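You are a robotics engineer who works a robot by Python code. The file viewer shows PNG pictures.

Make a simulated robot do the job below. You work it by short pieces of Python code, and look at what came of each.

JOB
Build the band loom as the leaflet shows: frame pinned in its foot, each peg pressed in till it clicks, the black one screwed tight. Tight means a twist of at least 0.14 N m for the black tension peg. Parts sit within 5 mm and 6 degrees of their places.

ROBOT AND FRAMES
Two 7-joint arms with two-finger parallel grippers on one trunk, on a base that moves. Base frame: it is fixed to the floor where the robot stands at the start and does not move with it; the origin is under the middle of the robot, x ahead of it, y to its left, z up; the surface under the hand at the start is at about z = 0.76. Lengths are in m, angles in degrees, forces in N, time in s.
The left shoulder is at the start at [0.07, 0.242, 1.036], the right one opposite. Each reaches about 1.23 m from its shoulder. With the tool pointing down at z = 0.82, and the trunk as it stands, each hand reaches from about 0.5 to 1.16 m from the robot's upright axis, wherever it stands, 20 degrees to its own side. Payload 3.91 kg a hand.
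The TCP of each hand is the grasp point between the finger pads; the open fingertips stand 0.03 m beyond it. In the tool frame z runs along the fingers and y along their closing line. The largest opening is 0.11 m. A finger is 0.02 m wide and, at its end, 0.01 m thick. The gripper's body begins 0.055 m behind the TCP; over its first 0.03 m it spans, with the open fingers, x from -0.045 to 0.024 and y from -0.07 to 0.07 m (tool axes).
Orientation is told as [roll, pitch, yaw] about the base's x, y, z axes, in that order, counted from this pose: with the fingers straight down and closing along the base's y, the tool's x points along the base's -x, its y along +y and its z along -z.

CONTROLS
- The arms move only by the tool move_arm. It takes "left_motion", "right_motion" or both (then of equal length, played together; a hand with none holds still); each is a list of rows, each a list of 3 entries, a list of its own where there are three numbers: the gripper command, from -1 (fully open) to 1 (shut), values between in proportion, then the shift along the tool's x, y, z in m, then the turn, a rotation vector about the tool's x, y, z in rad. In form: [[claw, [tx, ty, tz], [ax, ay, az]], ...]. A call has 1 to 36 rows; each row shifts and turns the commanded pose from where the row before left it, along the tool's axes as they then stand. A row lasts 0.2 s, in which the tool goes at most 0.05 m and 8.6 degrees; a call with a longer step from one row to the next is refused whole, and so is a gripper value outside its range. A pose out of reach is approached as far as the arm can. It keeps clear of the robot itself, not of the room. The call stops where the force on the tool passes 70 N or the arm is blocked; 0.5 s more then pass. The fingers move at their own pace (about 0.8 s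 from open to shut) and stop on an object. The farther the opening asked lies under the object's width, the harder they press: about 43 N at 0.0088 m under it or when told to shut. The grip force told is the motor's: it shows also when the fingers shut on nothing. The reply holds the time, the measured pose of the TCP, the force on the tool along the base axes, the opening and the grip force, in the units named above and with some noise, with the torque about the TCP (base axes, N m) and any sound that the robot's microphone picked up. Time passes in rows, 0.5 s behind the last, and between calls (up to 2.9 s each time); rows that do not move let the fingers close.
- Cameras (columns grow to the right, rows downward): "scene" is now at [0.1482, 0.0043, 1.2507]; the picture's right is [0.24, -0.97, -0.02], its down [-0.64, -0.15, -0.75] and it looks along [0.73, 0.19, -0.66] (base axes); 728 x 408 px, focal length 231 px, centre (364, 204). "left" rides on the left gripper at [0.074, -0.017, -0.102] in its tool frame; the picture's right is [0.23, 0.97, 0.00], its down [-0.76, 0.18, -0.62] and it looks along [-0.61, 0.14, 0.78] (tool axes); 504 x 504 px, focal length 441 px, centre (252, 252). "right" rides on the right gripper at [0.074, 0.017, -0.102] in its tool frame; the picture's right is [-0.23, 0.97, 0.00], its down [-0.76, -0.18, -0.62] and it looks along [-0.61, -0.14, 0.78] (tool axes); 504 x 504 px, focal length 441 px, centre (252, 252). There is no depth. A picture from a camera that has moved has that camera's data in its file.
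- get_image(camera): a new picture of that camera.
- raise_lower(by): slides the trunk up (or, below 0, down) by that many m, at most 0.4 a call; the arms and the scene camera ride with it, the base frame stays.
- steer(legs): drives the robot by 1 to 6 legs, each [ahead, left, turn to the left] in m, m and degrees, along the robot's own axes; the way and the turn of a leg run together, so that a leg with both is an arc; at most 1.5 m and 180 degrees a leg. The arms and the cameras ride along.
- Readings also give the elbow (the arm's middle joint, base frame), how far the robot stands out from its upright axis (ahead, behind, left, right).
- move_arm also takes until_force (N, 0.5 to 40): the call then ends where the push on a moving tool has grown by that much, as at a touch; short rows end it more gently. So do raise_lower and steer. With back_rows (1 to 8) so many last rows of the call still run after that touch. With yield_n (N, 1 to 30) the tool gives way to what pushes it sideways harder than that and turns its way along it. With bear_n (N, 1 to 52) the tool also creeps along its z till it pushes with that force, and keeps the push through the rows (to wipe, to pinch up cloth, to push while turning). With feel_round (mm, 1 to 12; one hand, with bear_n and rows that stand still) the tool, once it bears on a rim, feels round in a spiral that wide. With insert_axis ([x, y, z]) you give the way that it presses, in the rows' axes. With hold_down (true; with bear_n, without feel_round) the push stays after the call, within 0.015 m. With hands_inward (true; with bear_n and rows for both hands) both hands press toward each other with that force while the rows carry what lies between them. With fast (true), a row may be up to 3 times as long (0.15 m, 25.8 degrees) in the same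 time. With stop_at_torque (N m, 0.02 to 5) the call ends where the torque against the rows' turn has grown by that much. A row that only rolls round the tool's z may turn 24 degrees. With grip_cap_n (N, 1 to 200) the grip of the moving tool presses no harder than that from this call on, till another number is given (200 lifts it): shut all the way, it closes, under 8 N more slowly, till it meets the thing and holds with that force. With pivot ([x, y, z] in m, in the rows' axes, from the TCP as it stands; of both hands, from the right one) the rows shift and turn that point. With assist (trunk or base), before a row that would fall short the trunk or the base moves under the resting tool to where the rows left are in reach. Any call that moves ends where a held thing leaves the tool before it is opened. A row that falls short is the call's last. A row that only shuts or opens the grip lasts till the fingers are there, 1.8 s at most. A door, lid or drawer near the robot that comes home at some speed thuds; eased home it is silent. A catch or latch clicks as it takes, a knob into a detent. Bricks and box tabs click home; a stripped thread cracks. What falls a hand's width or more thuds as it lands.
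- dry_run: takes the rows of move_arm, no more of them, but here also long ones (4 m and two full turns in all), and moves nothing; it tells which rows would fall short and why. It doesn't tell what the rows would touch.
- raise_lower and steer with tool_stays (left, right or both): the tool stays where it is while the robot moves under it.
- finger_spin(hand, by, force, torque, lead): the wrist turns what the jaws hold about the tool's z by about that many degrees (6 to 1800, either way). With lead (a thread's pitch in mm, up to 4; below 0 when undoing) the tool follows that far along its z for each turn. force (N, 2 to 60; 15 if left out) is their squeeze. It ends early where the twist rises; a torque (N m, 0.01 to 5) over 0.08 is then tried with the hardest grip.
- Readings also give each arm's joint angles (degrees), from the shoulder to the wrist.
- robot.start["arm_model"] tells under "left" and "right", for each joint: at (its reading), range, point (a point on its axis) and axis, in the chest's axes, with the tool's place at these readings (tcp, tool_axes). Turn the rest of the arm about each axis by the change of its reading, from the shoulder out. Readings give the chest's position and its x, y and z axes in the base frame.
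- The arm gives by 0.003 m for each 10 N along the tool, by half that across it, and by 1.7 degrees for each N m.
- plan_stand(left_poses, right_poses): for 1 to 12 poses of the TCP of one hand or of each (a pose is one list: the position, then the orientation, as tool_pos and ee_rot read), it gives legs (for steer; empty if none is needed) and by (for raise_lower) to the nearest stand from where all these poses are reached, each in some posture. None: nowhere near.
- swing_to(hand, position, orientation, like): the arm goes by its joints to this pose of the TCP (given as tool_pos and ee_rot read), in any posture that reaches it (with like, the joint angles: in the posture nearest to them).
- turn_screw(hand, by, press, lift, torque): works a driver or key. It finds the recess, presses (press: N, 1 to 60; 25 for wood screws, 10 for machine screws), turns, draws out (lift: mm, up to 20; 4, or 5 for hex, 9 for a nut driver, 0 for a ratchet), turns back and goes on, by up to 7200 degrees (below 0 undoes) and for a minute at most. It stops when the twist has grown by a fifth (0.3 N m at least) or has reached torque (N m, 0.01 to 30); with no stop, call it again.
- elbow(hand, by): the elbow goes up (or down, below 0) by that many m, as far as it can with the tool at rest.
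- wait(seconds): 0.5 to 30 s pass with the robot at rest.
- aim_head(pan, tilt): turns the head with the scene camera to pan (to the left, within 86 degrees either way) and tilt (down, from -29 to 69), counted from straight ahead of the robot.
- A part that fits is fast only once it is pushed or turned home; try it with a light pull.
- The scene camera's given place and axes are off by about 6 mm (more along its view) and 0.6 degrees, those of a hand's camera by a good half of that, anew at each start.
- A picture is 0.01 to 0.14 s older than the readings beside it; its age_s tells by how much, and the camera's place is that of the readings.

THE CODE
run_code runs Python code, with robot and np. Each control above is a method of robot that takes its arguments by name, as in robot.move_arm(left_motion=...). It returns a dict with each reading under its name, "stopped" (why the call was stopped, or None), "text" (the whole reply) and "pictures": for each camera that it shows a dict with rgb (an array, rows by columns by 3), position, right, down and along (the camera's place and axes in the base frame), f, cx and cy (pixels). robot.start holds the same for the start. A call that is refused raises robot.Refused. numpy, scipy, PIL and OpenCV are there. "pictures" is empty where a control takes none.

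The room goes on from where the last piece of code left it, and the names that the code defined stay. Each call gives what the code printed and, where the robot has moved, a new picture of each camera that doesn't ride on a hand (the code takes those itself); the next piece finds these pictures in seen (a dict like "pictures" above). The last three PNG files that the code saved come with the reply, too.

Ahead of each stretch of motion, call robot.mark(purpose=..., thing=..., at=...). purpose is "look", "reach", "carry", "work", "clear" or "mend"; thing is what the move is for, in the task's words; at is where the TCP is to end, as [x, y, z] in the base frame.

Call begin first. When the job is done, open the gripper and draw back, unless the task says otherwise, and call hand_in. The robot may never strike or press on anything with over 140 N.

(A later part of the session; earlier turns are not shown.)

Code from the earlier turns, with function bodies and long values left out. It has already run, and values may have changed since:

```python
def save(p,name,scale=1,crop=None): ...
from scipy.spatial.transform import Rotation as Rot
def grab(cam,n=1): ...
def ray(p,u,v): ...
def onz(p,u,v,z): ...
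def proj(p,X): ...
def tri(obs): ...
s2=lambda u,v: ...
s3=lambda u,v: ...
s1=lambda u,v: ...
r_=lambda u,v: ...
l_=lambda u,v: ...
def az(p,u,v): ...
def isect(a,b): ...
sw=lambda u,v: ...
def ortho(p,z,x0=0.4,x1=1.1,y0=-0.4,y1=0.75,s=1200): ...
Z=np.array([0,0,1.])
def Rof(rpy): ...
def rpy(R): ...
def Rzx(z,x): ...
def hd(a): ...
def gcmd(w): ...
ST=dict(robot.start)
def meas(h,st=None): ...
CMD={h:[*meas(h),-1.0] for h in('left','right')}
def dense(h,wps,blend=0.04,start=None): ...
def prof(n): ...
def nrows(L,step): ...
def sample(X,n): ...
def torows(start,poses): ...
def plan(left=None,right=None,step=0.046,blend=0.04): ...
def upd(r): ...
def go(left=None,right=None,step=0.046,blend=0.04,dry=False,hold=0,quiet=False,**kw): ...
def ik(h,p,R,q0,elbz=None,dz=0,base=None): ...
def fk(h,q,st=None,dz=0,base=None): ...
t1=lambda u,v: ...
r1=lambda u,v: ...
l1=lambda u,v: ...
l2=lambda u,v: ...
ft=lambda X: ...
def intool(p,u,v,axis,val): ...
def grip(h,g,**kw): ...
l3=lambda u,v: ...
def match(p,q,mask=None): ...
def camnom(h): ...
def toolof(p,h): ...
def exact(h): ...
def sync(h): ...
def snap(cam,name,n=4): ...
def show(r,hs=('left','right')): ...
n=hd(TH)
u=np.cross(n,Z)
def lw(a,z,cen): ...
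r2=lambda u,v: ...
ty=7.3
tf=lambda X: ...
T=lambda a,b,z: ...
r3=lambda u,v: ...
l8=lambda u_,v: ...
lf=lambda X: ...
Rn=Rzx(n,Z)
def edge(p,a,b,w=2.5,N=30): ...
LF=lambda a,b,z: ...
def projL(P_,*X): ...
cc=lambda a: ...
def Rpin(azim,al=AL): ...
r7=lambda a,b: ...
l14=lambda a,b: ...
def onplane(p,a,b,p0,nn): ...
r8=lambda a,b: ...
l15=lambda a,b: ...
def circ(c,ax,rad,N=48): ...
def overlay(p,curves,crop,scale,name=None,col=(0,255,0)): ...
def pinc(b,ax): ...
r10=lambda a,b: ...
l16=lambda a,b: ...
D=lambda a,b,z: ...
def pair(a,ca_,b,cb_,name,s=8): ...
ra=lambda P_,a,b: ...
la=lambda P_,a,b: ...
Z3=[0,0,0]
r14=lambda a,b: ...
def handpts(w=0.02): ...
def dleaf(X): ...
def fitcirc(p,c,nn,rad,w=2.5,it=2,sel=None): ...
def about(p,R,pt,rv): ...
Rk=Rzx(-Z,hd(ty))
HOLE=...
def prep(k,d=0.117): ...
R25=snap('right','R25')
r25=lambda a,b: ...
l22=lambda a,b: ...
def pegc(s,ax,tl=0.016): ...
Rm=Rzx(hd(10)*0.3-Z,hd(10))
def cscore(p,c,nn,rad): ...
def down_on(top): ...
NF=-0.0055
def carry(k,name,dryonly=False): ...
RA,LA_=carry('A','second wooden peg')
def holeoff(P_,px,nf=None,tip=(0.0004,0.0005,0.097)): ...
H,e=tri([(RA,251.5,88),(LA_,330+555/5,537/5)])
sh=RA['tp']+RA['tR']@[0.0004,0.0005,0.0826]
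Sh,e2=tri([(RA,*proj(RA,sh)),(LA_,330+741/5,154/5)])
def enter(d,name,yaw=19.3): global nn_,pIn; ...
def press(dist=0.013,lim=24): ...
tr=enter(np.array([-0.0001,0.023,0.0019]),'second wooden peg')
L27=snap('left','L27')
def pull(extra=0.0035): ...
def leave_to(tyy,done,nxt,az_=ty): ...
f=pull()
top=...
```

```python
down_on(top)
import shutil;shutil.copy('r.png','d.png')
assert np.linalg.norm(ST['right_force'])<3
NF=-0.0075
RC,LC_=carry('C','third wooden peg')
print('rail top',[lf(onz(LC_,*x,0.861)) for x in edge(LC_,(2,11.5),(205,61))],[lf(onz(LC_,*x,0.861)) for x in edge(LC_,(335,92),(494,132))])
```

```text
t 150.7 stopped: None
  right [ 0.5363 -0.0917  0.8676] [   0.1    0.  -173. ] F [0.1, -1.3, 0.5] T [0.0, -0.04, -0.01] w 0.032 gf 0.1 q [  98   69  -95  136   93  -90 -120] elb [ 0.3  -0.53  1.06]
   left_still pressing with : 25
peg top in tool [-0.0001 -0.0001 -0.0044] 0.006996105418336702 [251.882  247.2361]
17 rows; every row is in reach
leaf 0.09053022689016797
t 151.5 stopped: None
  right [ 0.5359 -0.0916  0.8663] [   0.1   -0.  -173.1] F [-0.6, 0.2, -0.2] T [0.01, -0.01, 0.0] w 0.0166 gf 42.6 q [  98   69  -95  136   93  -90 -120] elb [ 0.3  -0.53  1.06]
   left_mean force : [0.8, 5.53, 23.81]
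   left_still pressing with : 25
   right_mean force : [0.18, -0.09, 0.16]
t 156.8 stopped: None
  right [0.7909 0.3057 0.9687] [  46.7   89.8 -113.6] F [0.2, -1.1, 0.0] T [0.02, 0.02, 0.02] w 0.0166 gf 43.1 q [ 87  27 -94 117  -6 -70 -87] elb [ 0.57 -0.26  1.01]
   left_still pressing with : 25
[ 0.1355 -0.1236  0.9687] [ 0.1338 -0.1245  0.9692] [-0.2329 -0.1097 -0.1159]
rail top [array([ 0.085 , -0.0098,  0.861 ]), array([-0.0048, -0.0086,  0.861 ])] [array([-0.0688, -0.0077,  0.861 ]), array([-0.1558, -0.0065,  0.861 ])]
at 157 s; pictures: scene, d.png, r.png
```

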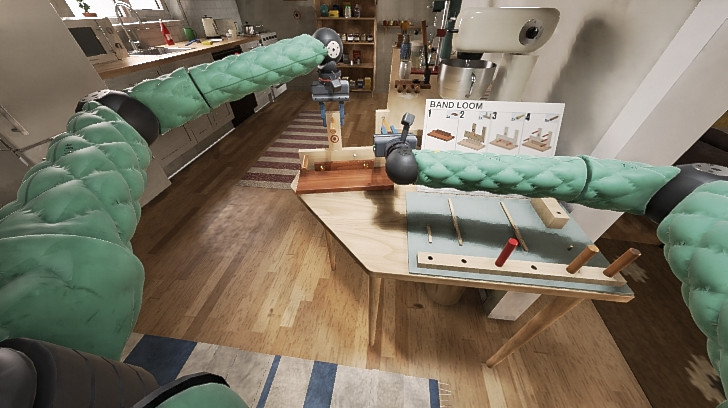

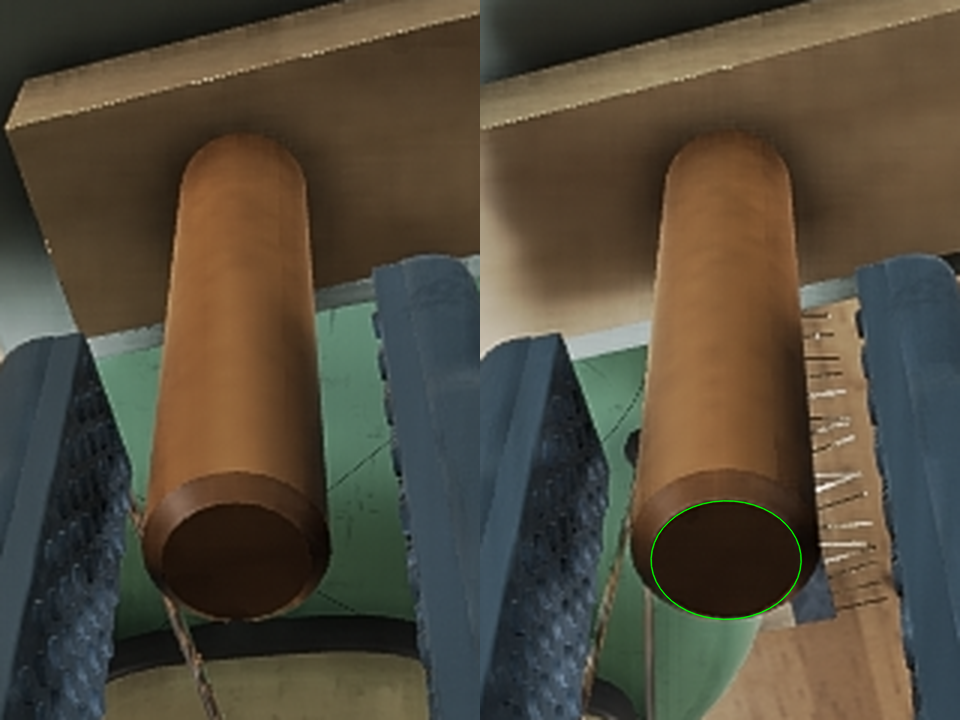

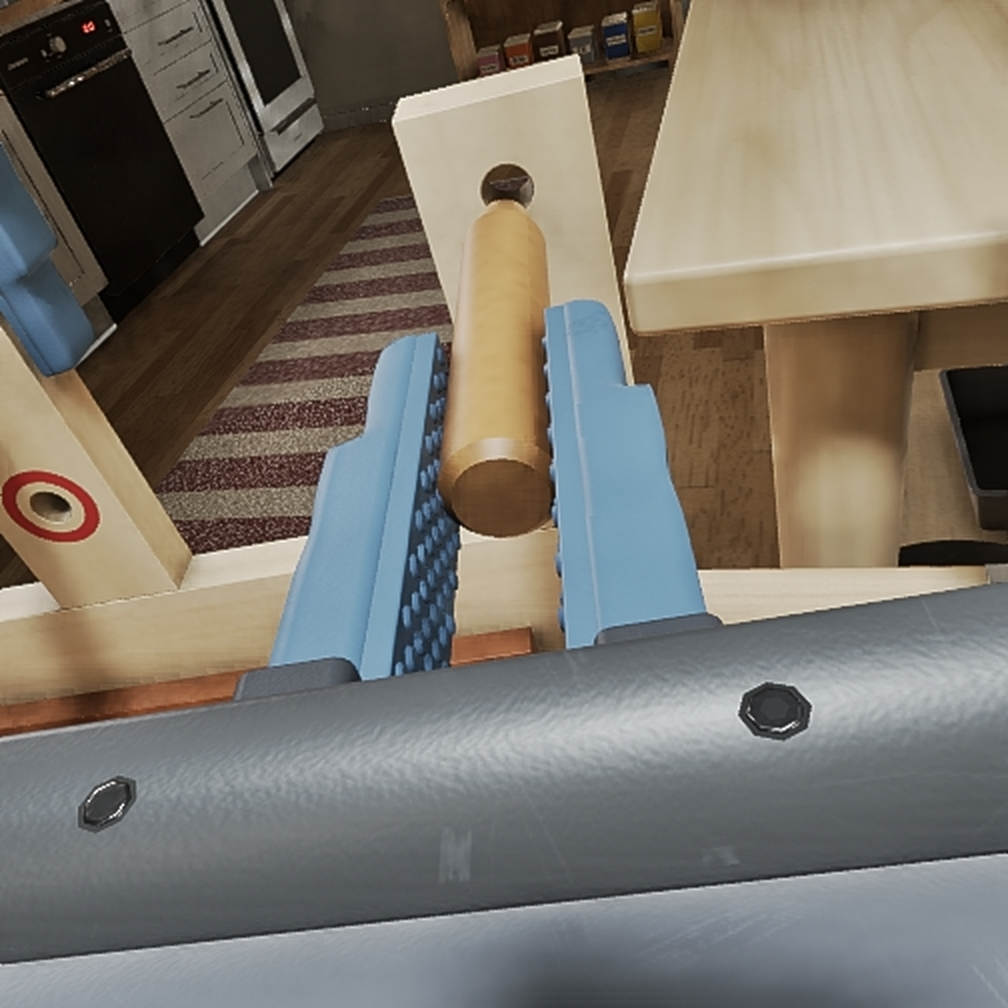

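```python
def upw(P_,uc,z0,z1,nf):
    us=[]
    for s in(-1,1):
        a,b=LF(uc+s*0.0222,nf,z0),LF(uc+s*0.0222,nf,z1)
        e=edge(P_,proj(P_,a),proj(P_,b),w=3);us.append(np.mean([lf(onplane(P_,*x,a,n))[0] for x in e]))
    return us[1]-us[0]
print('ref',upw(R25,-0.0296,0.955,0.99,-0.007),'now',upw(RC,0.136,0.955,0.99,NF))
d=holeoff(RC,(254,94),tip=(0.0004,0.0005,0.0962));shutil.copy('r.png','d.png')
```

```text
ref 0.044581988765004556 now 0.045336649521151795
hole [ 0.137  -0.0075  0.969 ] 0.00651 offset [0.0006 0.0199 0.0001]
at 157 s; pictures: r.png, d.png
```

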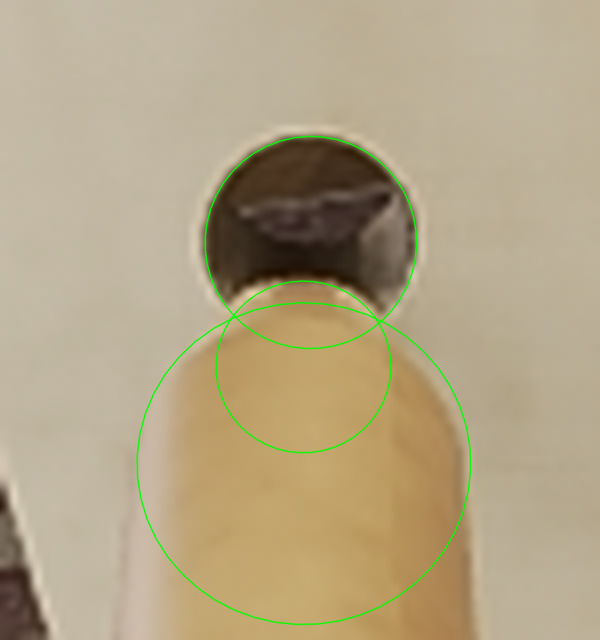

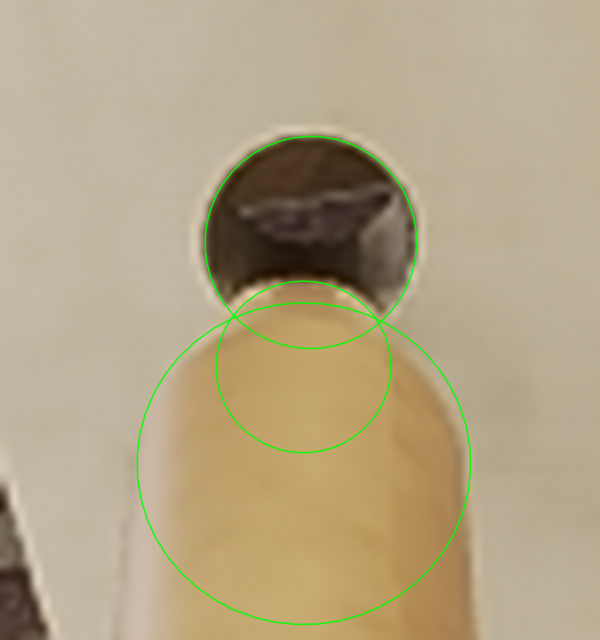

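```python
tr=enter(np.array([0.0007,0.018,0.0009]),'third wooden peg')
if tr>0.0105:r=press(0.013)
```

```text
t 159.6 stopped: stopped in row 7 (right hand): the force on the tool changed by as much as was asked; the commanded pose now lies on the row's line, as far along as the tool got
  right [0.8188 0.3178 0.9686] [  27.2   89.7 -133.4] F [-0.2, -0.7, -0.2] T [0.02, 0.02, 0.0] w 0.0166 gf 43.3 q [ 87  26 -93 113  -6 -68 -87] elb [ 0.57 -0.24  1.  ]
   left_still pressing with : 25
travel 0.01713015046675042 [ 0.1337 -0.0933  0.9686] [1.9, 1.6, 26.1]
t 161.3 stopped: None
  right [0.8255 0.3192 0.9688] [ 61.3  89.8 -99.6] F [-13.7, -5.6, 2.3] T [0.06, -0.16, -0.1] w 0.0166 gf 43.2 q [ 86  25 -93 112  -6 -68 -87] elb [ 0.58 -0.24  1.  ]
   left_still pressing with : 25
   heard : snap
[ 0.1346 -0.0864  0.9688] push 14.78910170739069 left [13.5, 3.5, 23.8] [0.02, 0.31, -0.26] [0.0, 0.3, 19.7]
at 161 s; pictures: scene, r.png
```

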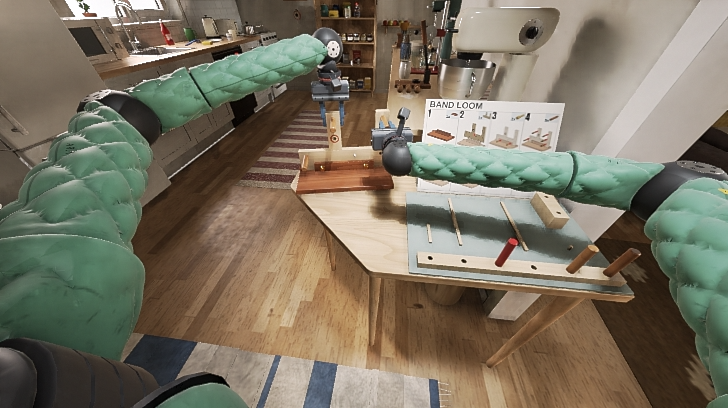

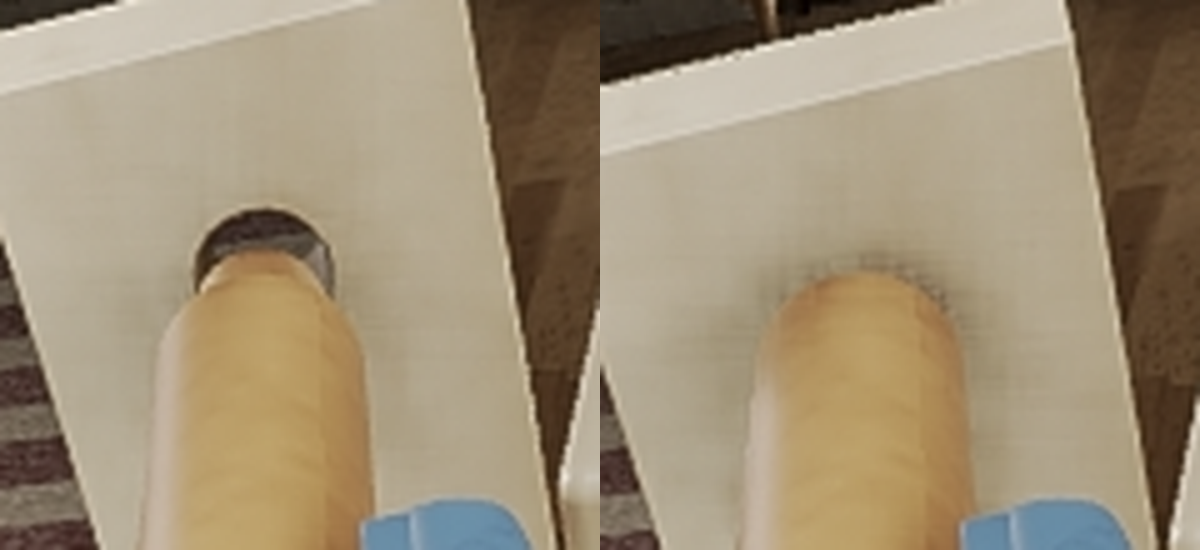

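```python
f=pull(0.003)
if f>2.5: top=leave_to(-0.239,'third wooden peg','fourth wooden peg')
```

```text
t 162.0 stopped: None
  right [0.8221 0.3182 0.9693] [117.5  89.8 -43.5] F [3.3, -0.7, 0.7] T [0.03, -0.12, -0.13] w 0.0166 gf 43.1 q [ 86  26 -93 112  -7 -68 -87] elb [ 0.57 -0.24  1.  ]
   left_still pressing with : 25
pull 2.8615715482655295
cmd-meas [0.0004 0.001  0.0006] [0.0303 0.1253 0.1936]
17 rows; every row is in reach
leaf 0.10547381585912914
t 167.7 stopped: None
  right [ 0.5429 -0.1719  0.9218] [  -0.2   -0.3 -172.9] F [0.5, 0.4, -0.5] T [0.0, 0.0, -0.03] w 0.0398 gf 0.0 q [ 102   77  -93  132   98  -95 -132] elb [ 0.22 -0.56  1.07]
   left_still pressing with : 25
top [ 0.5202 -0.239   0.872 ] 0.007284361391231478 tcp [ 0.5167 -0.2395  0.9218]
at 168 s; pictures: scene, r.png
```

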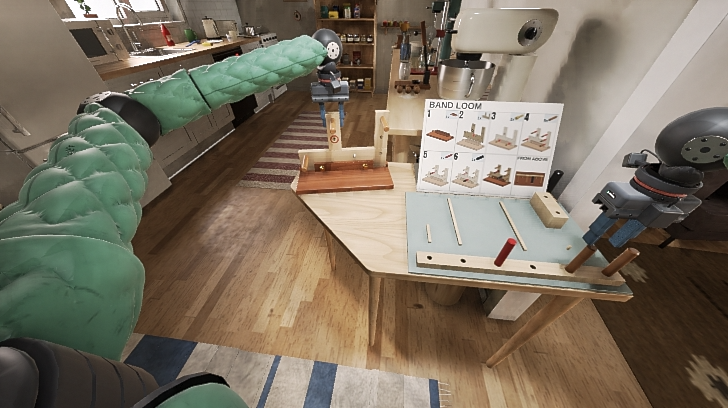

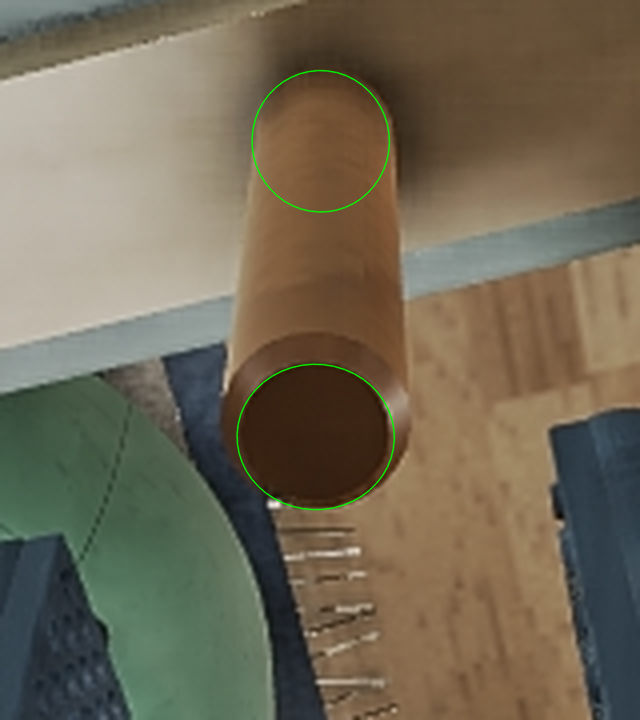

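```python
r=robot.elbow(hand='right',by=0.13);upd(r);show(r,['right'])
down_on(top);shutil.copy('r.png','d.png')
assert np.linalg.norm(ST['right_force'])<3
```

```text
t 170.2 stopped: None
  right [ 0.5434 -0.1715  0.9222] [  -0.2   -0.3 -172.9] F [-0.1, -0.9, 0.9] T [0.0, 0.01, 0.0] w 0.0398 gf 0.1 q [ 146   70 -142  132  103  -80 -134] elb [ 0.21 -0.54  1.19]
   left_still pressing with : 25
t 171.6 stopped: None
  right [ 0.5467 -0.171   0.8676] [  -0.1    0.1 -172.9] F [0.8, 0.6, -0.1] T [0.0, -0.01, -0.05] w 0.0305 gf 0.1 q [ 129   74 -130  133   95  -81 -132] elb [ 0.23 -0.55  1.13]
   left_still pressing with : 25
peg top in tool [-0.0004 -0.0008 -0.0044] 0.006947786212016623 [249.5008 248.5531]
at 172 s; pictures: scene, r.png, d.png
```

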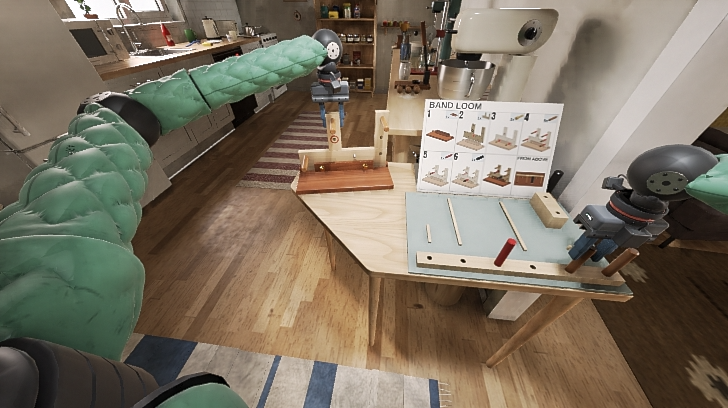

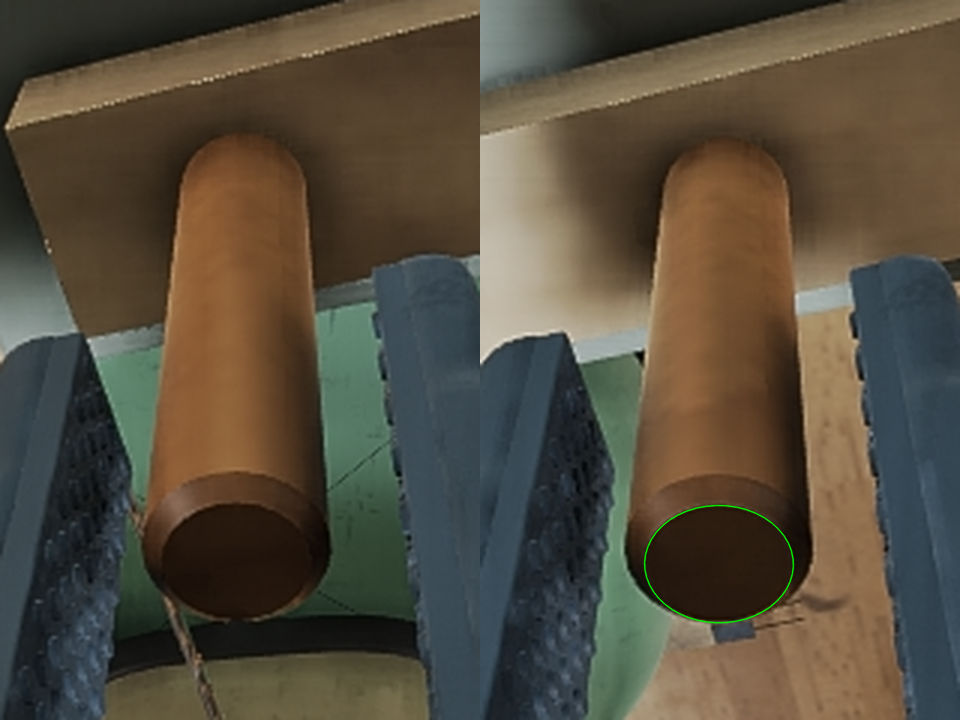

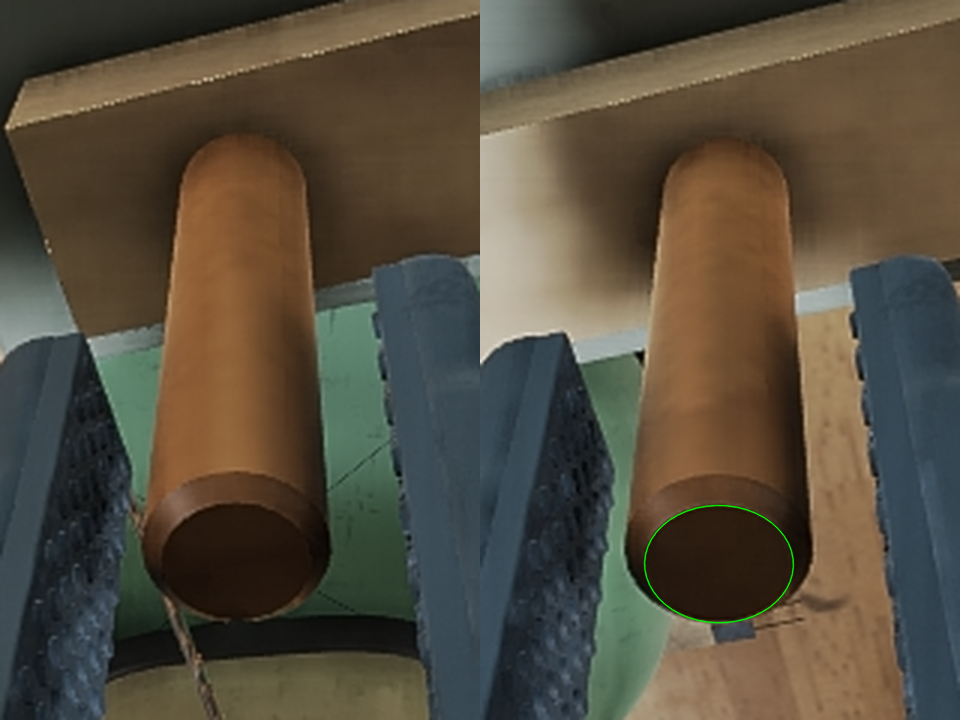

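```python
for k in 'CDE':HOLE[k]=(0.1355,HOLE[k][1])
def carry(k,name,hi=0.0):
    p0=CMD['right'][0]
    W=[(p0+Z*0.06,Rk,1.0),(p0+[0.07,0.05,0.11],Rm)]
    if HOLE[k][1]<0.93:W+=[(np.r_[(prep(k)-0.075*n+0.04*u)[:2],0.94],Rzx(hd(16)-0.6*Z,Z))]
    W+=[(prep(k)-0.035*n+Z*(0.006+hi),Rn),(prep(k)+Z*hi,Rn)]
    P=go(right=W,dry=True,step=0.042,blend=0.025)
    dl=min(dleaf(p+np.r_[handpts(),[[0,0,0.1]]]@R.T) for p,R,g in P['right'])
    red=T(0.5205,-0.08,0);dr=1
    for p,R,g in P['right']:
        X=p+np.r_[handpts(),[[0,0,0.1],[0,0,0.06]]]@R.T;dr=min(dr,np.hypot(np.linalg.norm(X[:,:2]-red[:2],axis=1),np.maximum(X[:,2]-0.872,0)).min())
    print('leaf',dl,'red',dr);assert dl>0.03 and (dr>0.03 or k=='R')
    r=grip('right',1.0);assert 0.015<r['right_gripper_width']<0.019
    robot.mark(purpose='carry',thing=name,at=prep(k,0.0826).tolist())
    r=go(right=W,step=0.042,blend=0.025)
    P_=snap('right','pre_'+k);Q_=snap('left','preL_'+k);print(lf(P_['tp']),lf(CMD['right'][0]),np.degrees(Rot.from_matrix(Rn.T@P_['tR']).as_rotvec()))
    print('rail top',[lf(onz(Q_,*x,0.861)) for x in edge(Q_,(2,11.5),(205,61))],[lf(onz(Q_,*x,0.861)) for x in edge(Q_,(335,92),(494,132))])
    save(P_,'r.png',2);return P_,Q_
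RD,LD_=carry('D','fourth wooden peg')
```

```text
20 rows; every row is in reach
leaf 0.06733367205048012 red 0.11460084316696095
t 172.2 stopped: None
  right [ 0.5469 -0.1711  0.8679] [  -0.1    0.1 -172.9] F [-0.2, 0.5, -0.7] T [0.0, 0.0, 0.01] w 0.0168 gf 43.0 q [ 129   74 -130  133   96  -81 -132] elb [ 0.23 -0.55  1.13]
   left_mean force : [0.87, 6.72, 24.66]
   left_still pressing with : 25
   right_mean force : [-0.17, -0.03, -0.14]
t 177.3 stopped: None
  right [0.79   0.3055 0.904 ] [ 95.5  89.8 -64.5] F [-0.6, -1.2, -0.3] T [-0.01, 0.02, 0.01] w 0.0168 gf 43.1 q [  97   24 -113  116  -10  -73  -68] elb [ 0.58 -0.23  1.09]
   left_still pressing with : 25
[ 0.1353 -0.1245  0.904 ] [ 0.1355 -0.1245  0.9047] [-0.0276  0.0173 -0.1796]
rail top [array([ 0.0852, -0.0097,  0.861 ]), array([-0.0046, -0.0086,  0.861 ])] [array([-0.0687, -0.0078,  0.861 ]), array([-0.1557, -0.0065,  0.861 ])]
at 177 s; pictures: scene, r.png
```

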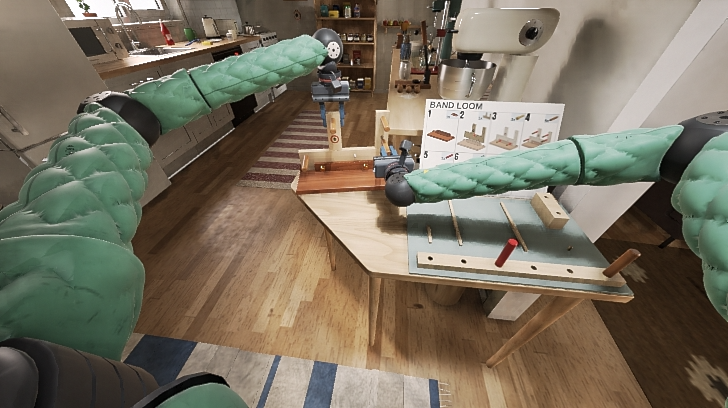

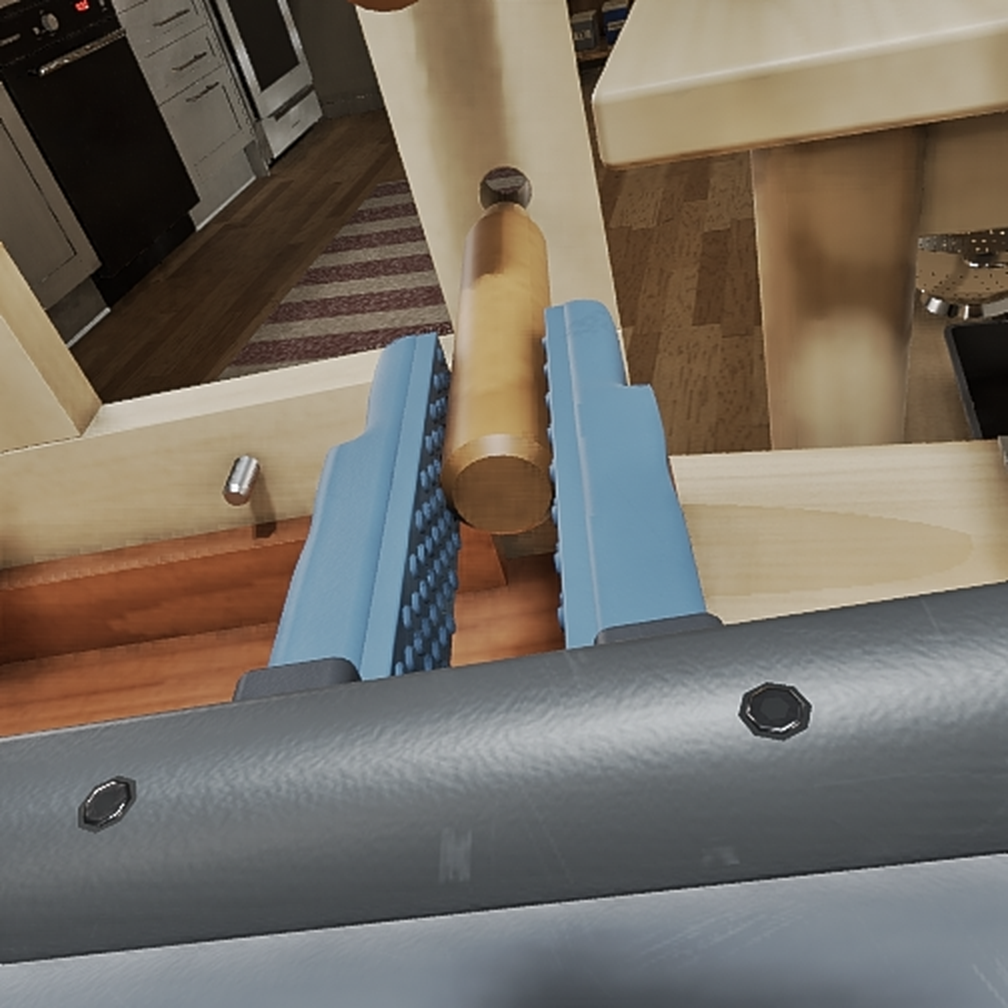

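```python
d=holeoff(RD,(253,95),tip=(-0.0006,0.0006,0.097));shutil.copy('r.png','d.png')
assert abs(d[0])<0.003 and abs(d[2])<0.003
tr=enter(d,'fourth wooden peg')
if tr>0.0105:r=press(0.012)
```

```text
hole [ 0.1357 -0.0075  0.9037] 0.00651 offset [-0.0003  0.02    0.0003]
t 180.1 stopped: stopped in row 7 (right hand): the force on the tool changed by as much as was asked; the commanded pose now lies on the row's line, as far along as the tool got
  right [0.8168 0.3161 0.9047] [  59.    89.6 -101.6] F [0.4, 0.9, -1.6] T [-0.01, 0.07, 0.0] w 0.0168 gf 43.0 q [  97   22 -112  112   -9  -71  -69] elb [ 0.58 -0.21  1.08]
   left_still pressing with : 25
travel 0.013366601802018135 [ 0.1346 -0.0957  0.9047] [1.4, -0.4, 25.7]
t 181.6 stopped: None
  right [0.8238 0.3182 0.904 ] [  55.1   89.8 -106. ] F [-12.8, -7.1, -0.9] T [-0.02, 0.06, -0.24] w 0.0168 gf 42.8 q [  96   22 -112  111   -9  -71  -69] elb [ 0.58 -0.21  1.08]
   left_still pressing with : 25
   heard : snap
[ 0.135  -0.0884  0.904 ] push 14.456408563671877 left [9.8, 3.5, 24.5] [0.27, 0.11, -0.24] [-0.1, -0.1, 19.7]
at 182 s; pictures: scene, d.png, r.png
```

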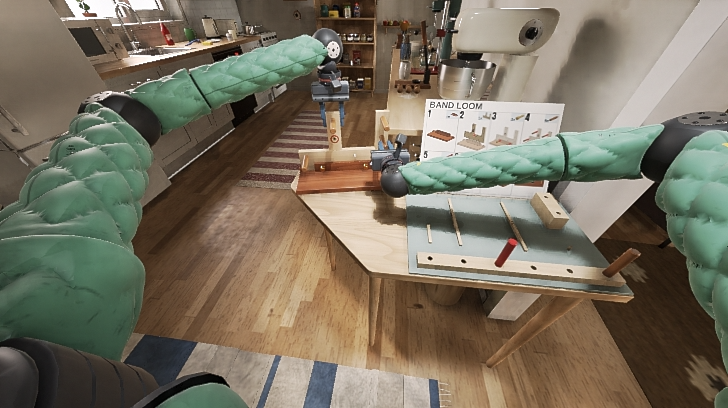

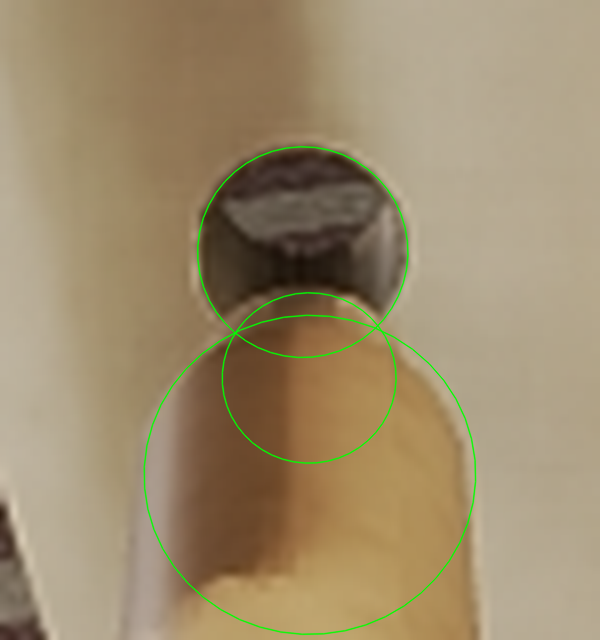

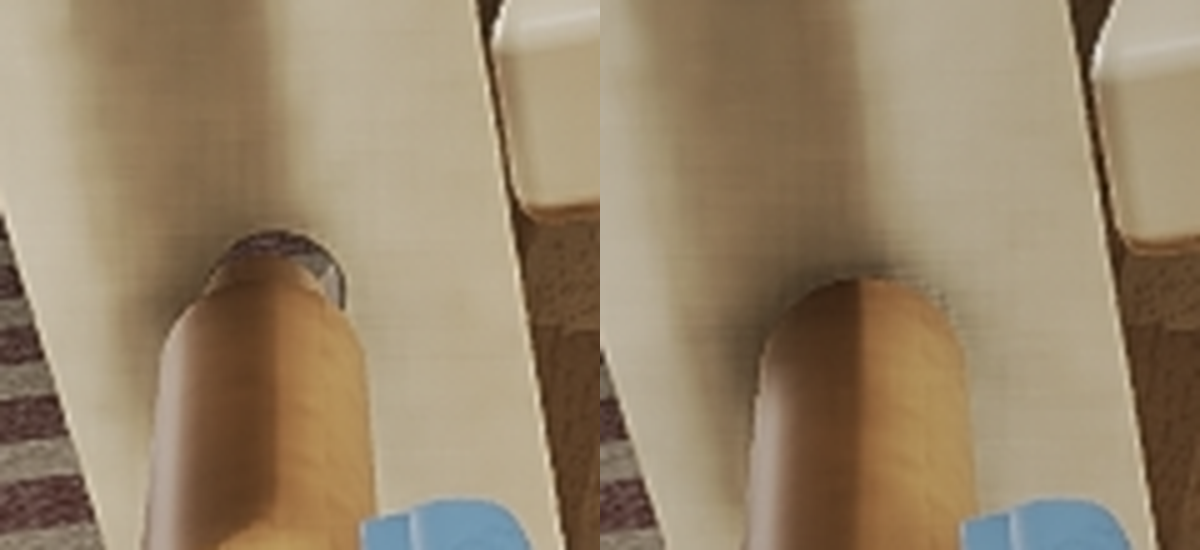

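```python
f=pull(0.003)
if f>2.0: top=leave_to(-0.319,'fourth wooden peg','fifth wooden peg')
```

```text
t 182.4 stopped: None
  right [0.8231 0.3177 0.9044] [ 64.6  89.7 -96.3] F [6.9, -0.1, -1.5] T [-0.02, 0.05, -0.14] w 0.0168 gf 42.8 q [  96   22 -112  111   -9  -71  -69] elb [ 0.58 -0.21  1.08]
   left_still pressing with : 25
pull 6.449677069090201
cmd-meas [-0.0026 -0.0016  0.0001] [0.1531 0.3403 0.3149]
22 rows; every row is in reach
leaf 0.08438567018564566
t 188.9 stopped: None
  right [ 0.5586 -0.2496  0.9226] [  -0.     0.3 -172.6] F [0.3, -0.1, -0.1] T [0.01, -0.01, 0.02] w 0.0389 gf 0.0 q [ 124   82 -117  127   98  -93 -143] elb [ 0.17 -0.57  1.08]
   left_still pressing with : 25
top [ 0.5217 -0.3187  0.872 ] 0.007300814756834017 tcp [ 0.5223 -0.3185  0.9226]
at 189 s; pictures: scene, r.png
```

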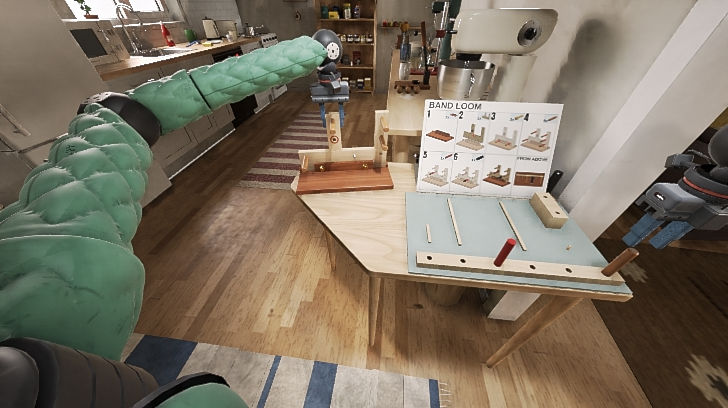

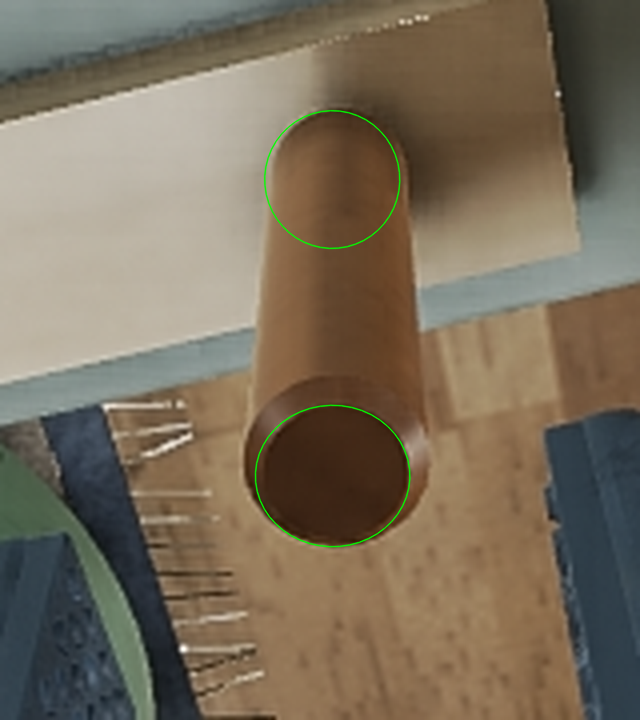

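```python
print('leaf at home',dleaf(prep('E',0.078)+handpts(0.04)@Rzx(hd(19.3),Z).T))
down_on(top);shutil.copy('r.png','d.png')
assert np.linalg.norm(ST['right_force'])<3
RE,LE_=carry('E','fifth wooden peg')
```

```text
leaf at home 0.04544875260986552
t 190.5 stopped: None
  right [ 0.5575 -0.2506  0.8674] [  -0.2   -0.2 -173. ] F [-0.1, 0.2, 0.0] T [0.02, 0.0, 0.04] w 0.0317 gf 0.0 q [ 122   82 -121  128   93  -88 -142] elb [ 0.17 -0.57  1.07]
   left_still pressing with : 25
peg top in tool [-0.0001 -0.001  -0.0046] 0.006948209400121342 [248.5813 248.2402]
22 rows; every row is in reach
leaf 0.06341237285572546 red 0.1322632683918879
t 191.1 stopped: None
  right [ 0.557  -0.2512  0.8689] [   0.2   -0.1 -173.1] F [-0.1, 0.7, 0.9] T [0.12, 0.0, -0.01] w 0.0166 gf 42.8 q [ 122   82 -121  128   93  -88 -142] elb [ 0.17 -0.58  1.07]
   left_mean force : [0.83, 6.32, 24.02]
   left_still pressing with : 25
   right_mean force : [0.08, 0.24, 0.21]
t 196.7 stopped: None
  right [0.7898 0.3045 0.837 ] [  35.4   89.7 -124.7] F [0.2, 0.5, -0.5] T [-0.04, -0.01, -0.02] w 0.0166 gf 43.2 q [  92   23 -115  113  -15  -74  -66] elb [ 0.58 -0.22  1.04]
   left_still pressing with : 25
[ 0.1363 -0.1251  0.837 ] [ 0.1355 -0.1245  0.8397] [-0.1192 -0.264  -0.1874]
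rail top [array([ 0.0853, -0.0099,  0.861 ]), array([-0.0045, -0.0087,  0.861 ])] [array([-0.0686, -0.0078,  0.861 ]), array([-0.1555, -0.0066,  0.861 ])]
at 197 s; pictures: scene, d.png, r.png
```

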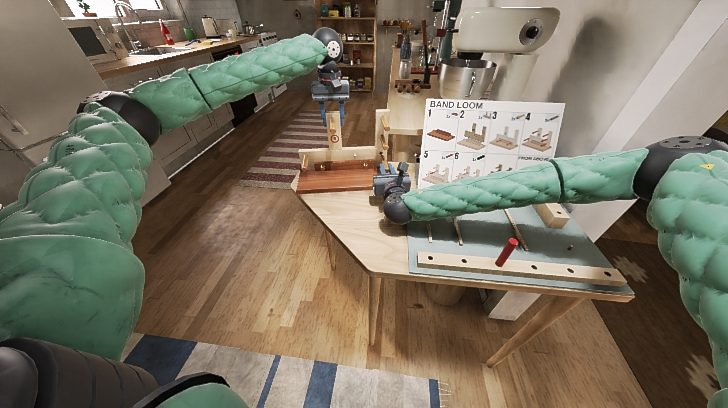

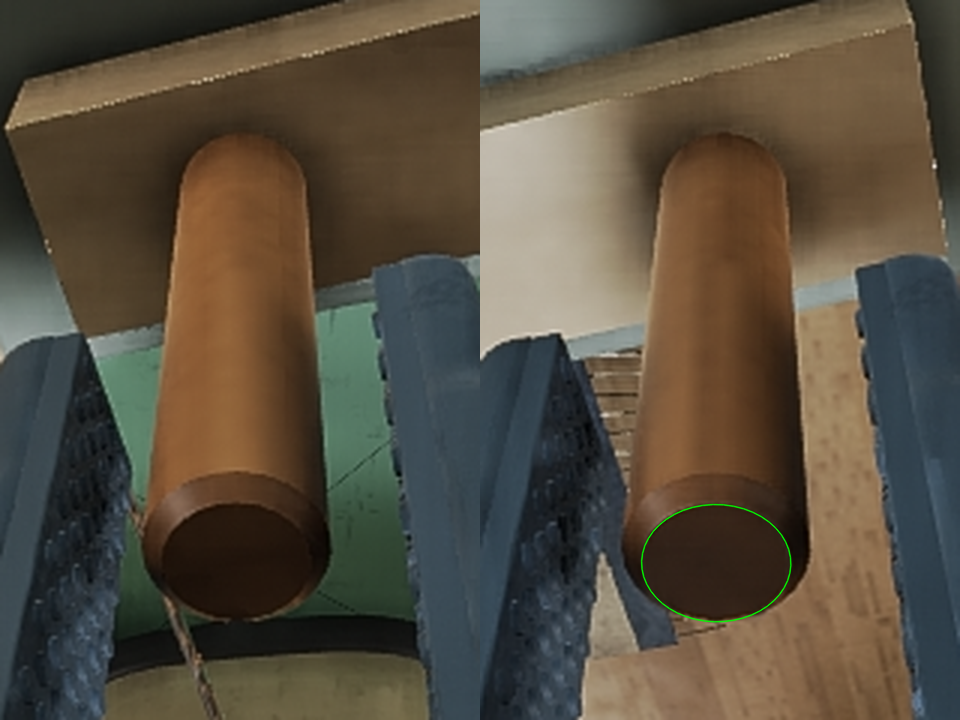

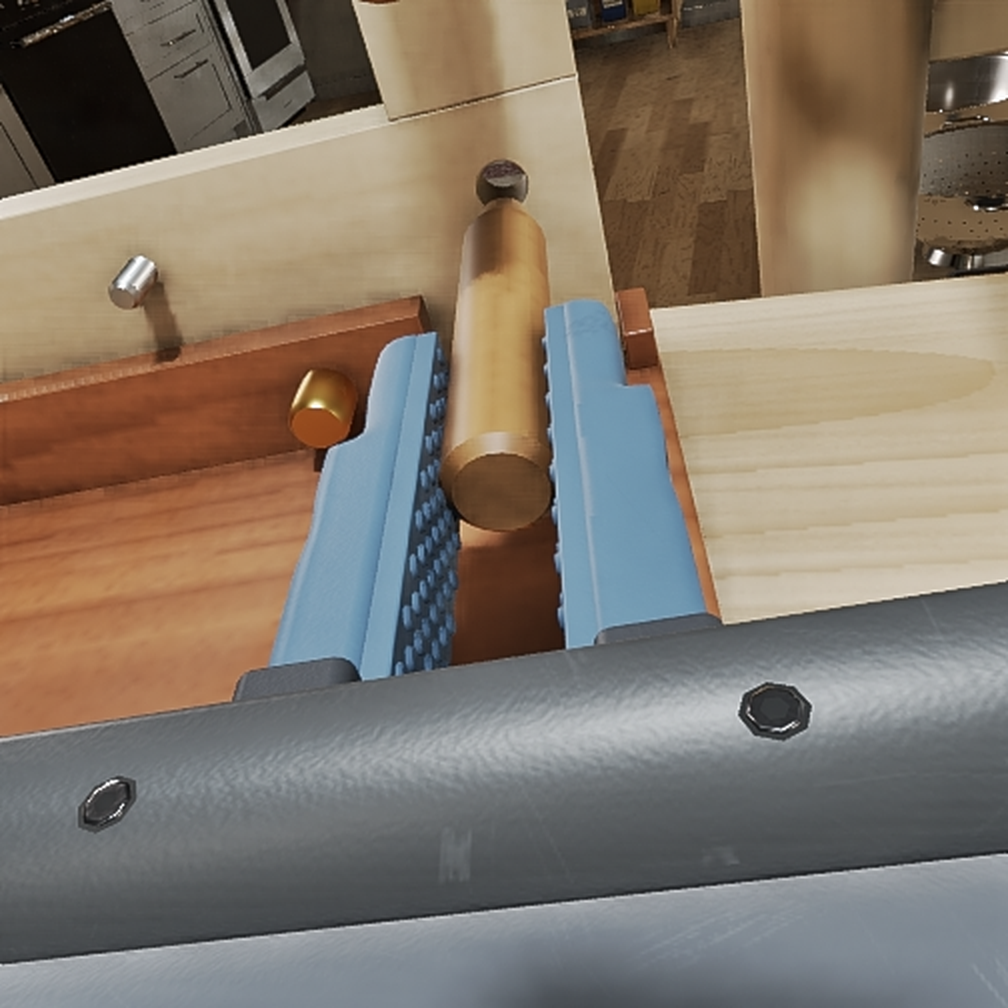

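```python
d=holeoff(RE,(251.3,92),tip=(0.0004,0.0003,0.0975),nf=-0.008);shutil.copy('r.png','d.png')
assert abs(d[0])<0.003 and abs(d[2])<0.003
tr=enter(d,'fifth wooden peg')
if tr>0.0105:r=press(0.012)
```

```text
hole [ 0.1364 -0.008   0.8379] 0.00647 offset [-0.0003  0.0196  0.001 ]
t 199.7 stopped: stopped in row 7 (right hand): the force on the tool changed by as much as was asked; the commanded pose now lies on the row's line, as far along as the tool got
  right [0.8179 0.3181 0.8384] [104.3  89.8 -56.3] F [2.1, 0.6, 0.1] T [0.03, 0.01, 0.03] w 0.0166 gf 42.5 q [  92   21 -114  109  -15  -71  -66] elb [ 0.59 -0.2   1.04]
   left_still pressing with : 25
travel 0.015218794161698737 [ 0.133  -0.094   0.8384] [1.8, 0.6, 25.6]
t 201.1 stopped: None
  right [0.8225 0.3183 0.8377] [ 82.   89.7 -78.8] F [-12.6, -6.4, 0.3] T [-0.04, -0.01, -0.13] w 0.0166 gf 42.6 q [  92   21 -114  108  -15  -71  -66] elb [ 0.59 -0.2   1.03]
   left_still pressing with : 25
   heard : snap
[ 0.1344 -0.0896  0.8377] push 14.029055939186724 left [5.1, 2.4, 24.6] [0.21, -0.04, -0.23] [0.0, -0.4, 19.6]
at 201 s; pictures: scene, d.png, r.png
```

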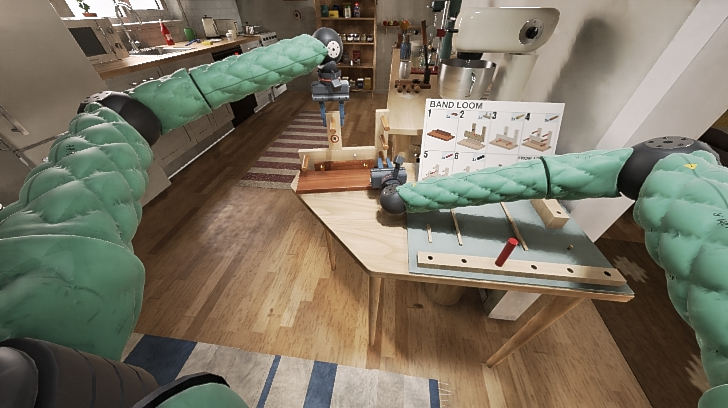

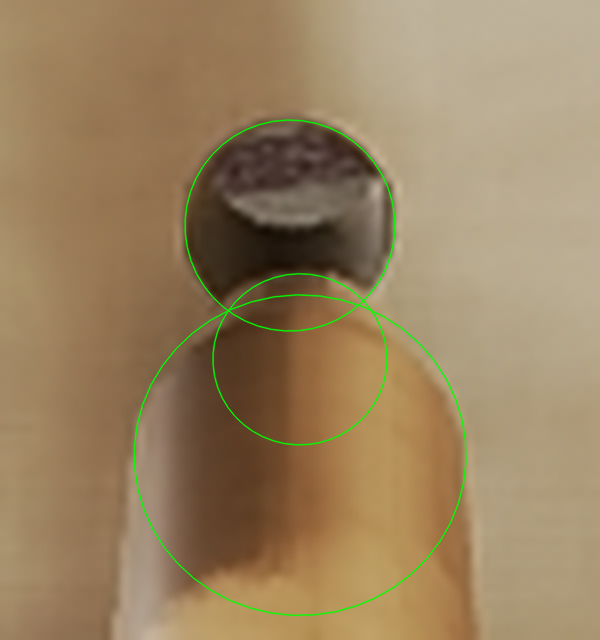

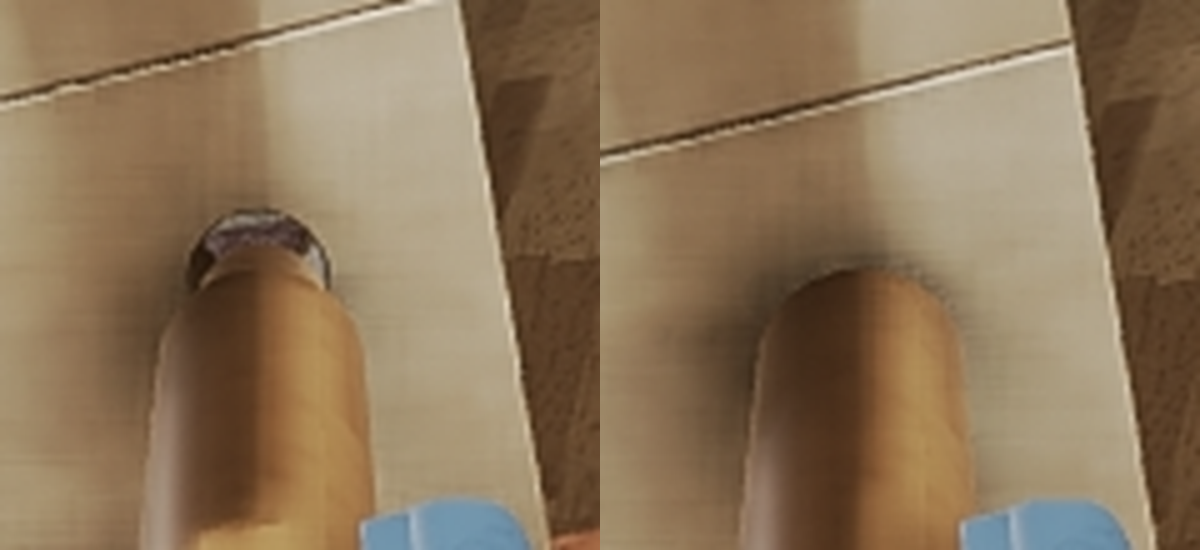

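```python
f=pull(0.0025)
if f>2.0: top=leave_to(-0.0795,'fifth wooden peg','red peg')
```

```text
t 201.6 stopped: None
  right [0.8239 0.3188 0.8387] [ 82.7  89.7 -77.9] F [3.8, 2.0, -0.5] T [-0.03, 0.03, 0.04] w 0.0166 gf 43.3 q [  92   21 -114  109  -15  -71  -66] elb [ 0.59 -0.2   1.04]
   left_still pressing with : 25
pull 4.254872245637789
cmd-meas [-0.0026  0.0009 -0.0013] [-0.2809  0.431   0.2219]
17 rows; every row is in reach
leaf 0.05520089685572668
t 207.6 stopped: None
  right [ 0.5262 -0.0138  0.9236] [   0.1   -0.1 -172.7] F [0.5, 0.0, 0.4] T [0.0, -0.03, 0.0] w 0.0387 gf 0.0 q [ 119   58 -111  136  103  -82 -113] elb [ 0.35 -0.48  1.18]
   left_still pressing with : 25
top [ 0.5205 -0.0791  0.872 ] 0.007295406023843876 tcp [ 0.5201 -0.0806  0.9236]
at 208 s; pictures: scene, r.png
```

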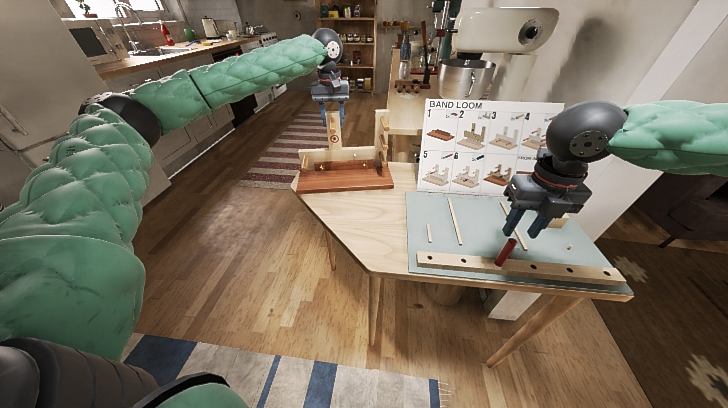

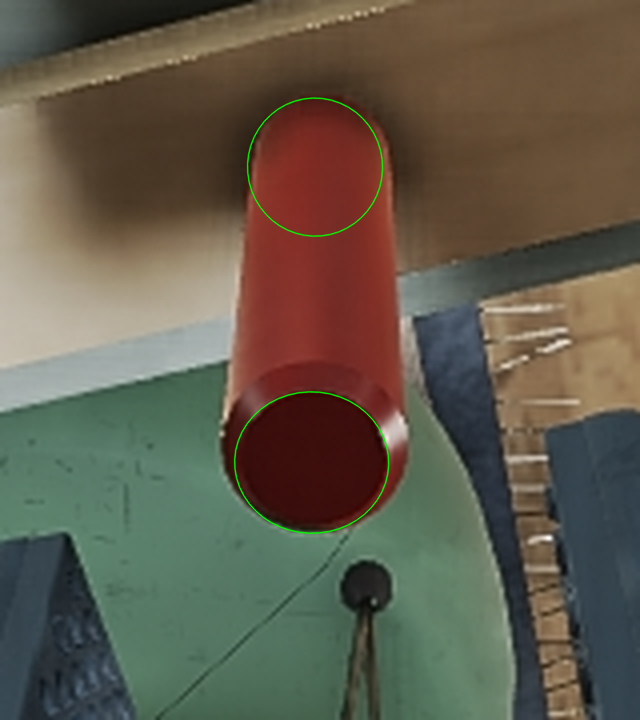

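```python
NF=-0.006
down_on(top)
assert np.linalg.norm(ST['right_force'])<3
RR,LR_=carry('R','red peg')
```

```text
t 209.1 stopped: None
  right [ 0.5267 -0.0128  0.8676] [   0.1   -0.2 -172.7] F [-0.1, 0.3, 0.5] T [0.0, 0.0, -0.05] w 0.0319 gf 0.1 q [ 115   58 -114  137   96  -78 -111] elb [ 0.36 -0.48  1.16]
   left_still pressing with : 25
peg top in tool [-0.0006 -0.001  -0.0044] 0.006958936637761678 [249.0197 249.1767]
20 rows; every row is in reach
leaf 0.15259046931132716 red 5.0768264129596354e-05
t 209.6 stopped: None
  right [ 0.5269 -0.0135  0.8674] [   0.    -0.2 -172.8] F [-0.5, 0.3, 0.1] T [-0.03, -0.03, 0.0] w 0.0168 gf 42.3 q [ 115   58 -114  137   96  -78 -111] elb [ 0.36 -0.48  1.15]
   left_mean force : [1.07, 4.24, 24.85]
   left_still pressing with : 25
   right_mean force : [0.31, 0.23, -0.23]
t 214.7 stopped: None
  right [0.7344 0.4609 0.9033] [-31.7  89.6 168.1] F [-1.2, -0.2, -1.2] T [-0.01, 0.01, -0.01] w 0.0168 gf 42.9 q [ 104    3 -118  110    1  -83  -60] elb [ 0.6  -0.04  1.15]
   left_still pressing with : 25
[-0.0297 -0.1236  0.9033] [-0.0292 -0.123   0.9047] [-0.1747 -0.3339  0.2073]
rail top [array([ 0.0864, -0.0095,  0.861 ]), array([-0.0032, -0.0084,  0.861 ])] [array([-0.0671, -0.0076,  0.861 ]), array([-0.1539, -0.0066,  0.861 ])]
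at 215 s; pictures: scene, r.png
```

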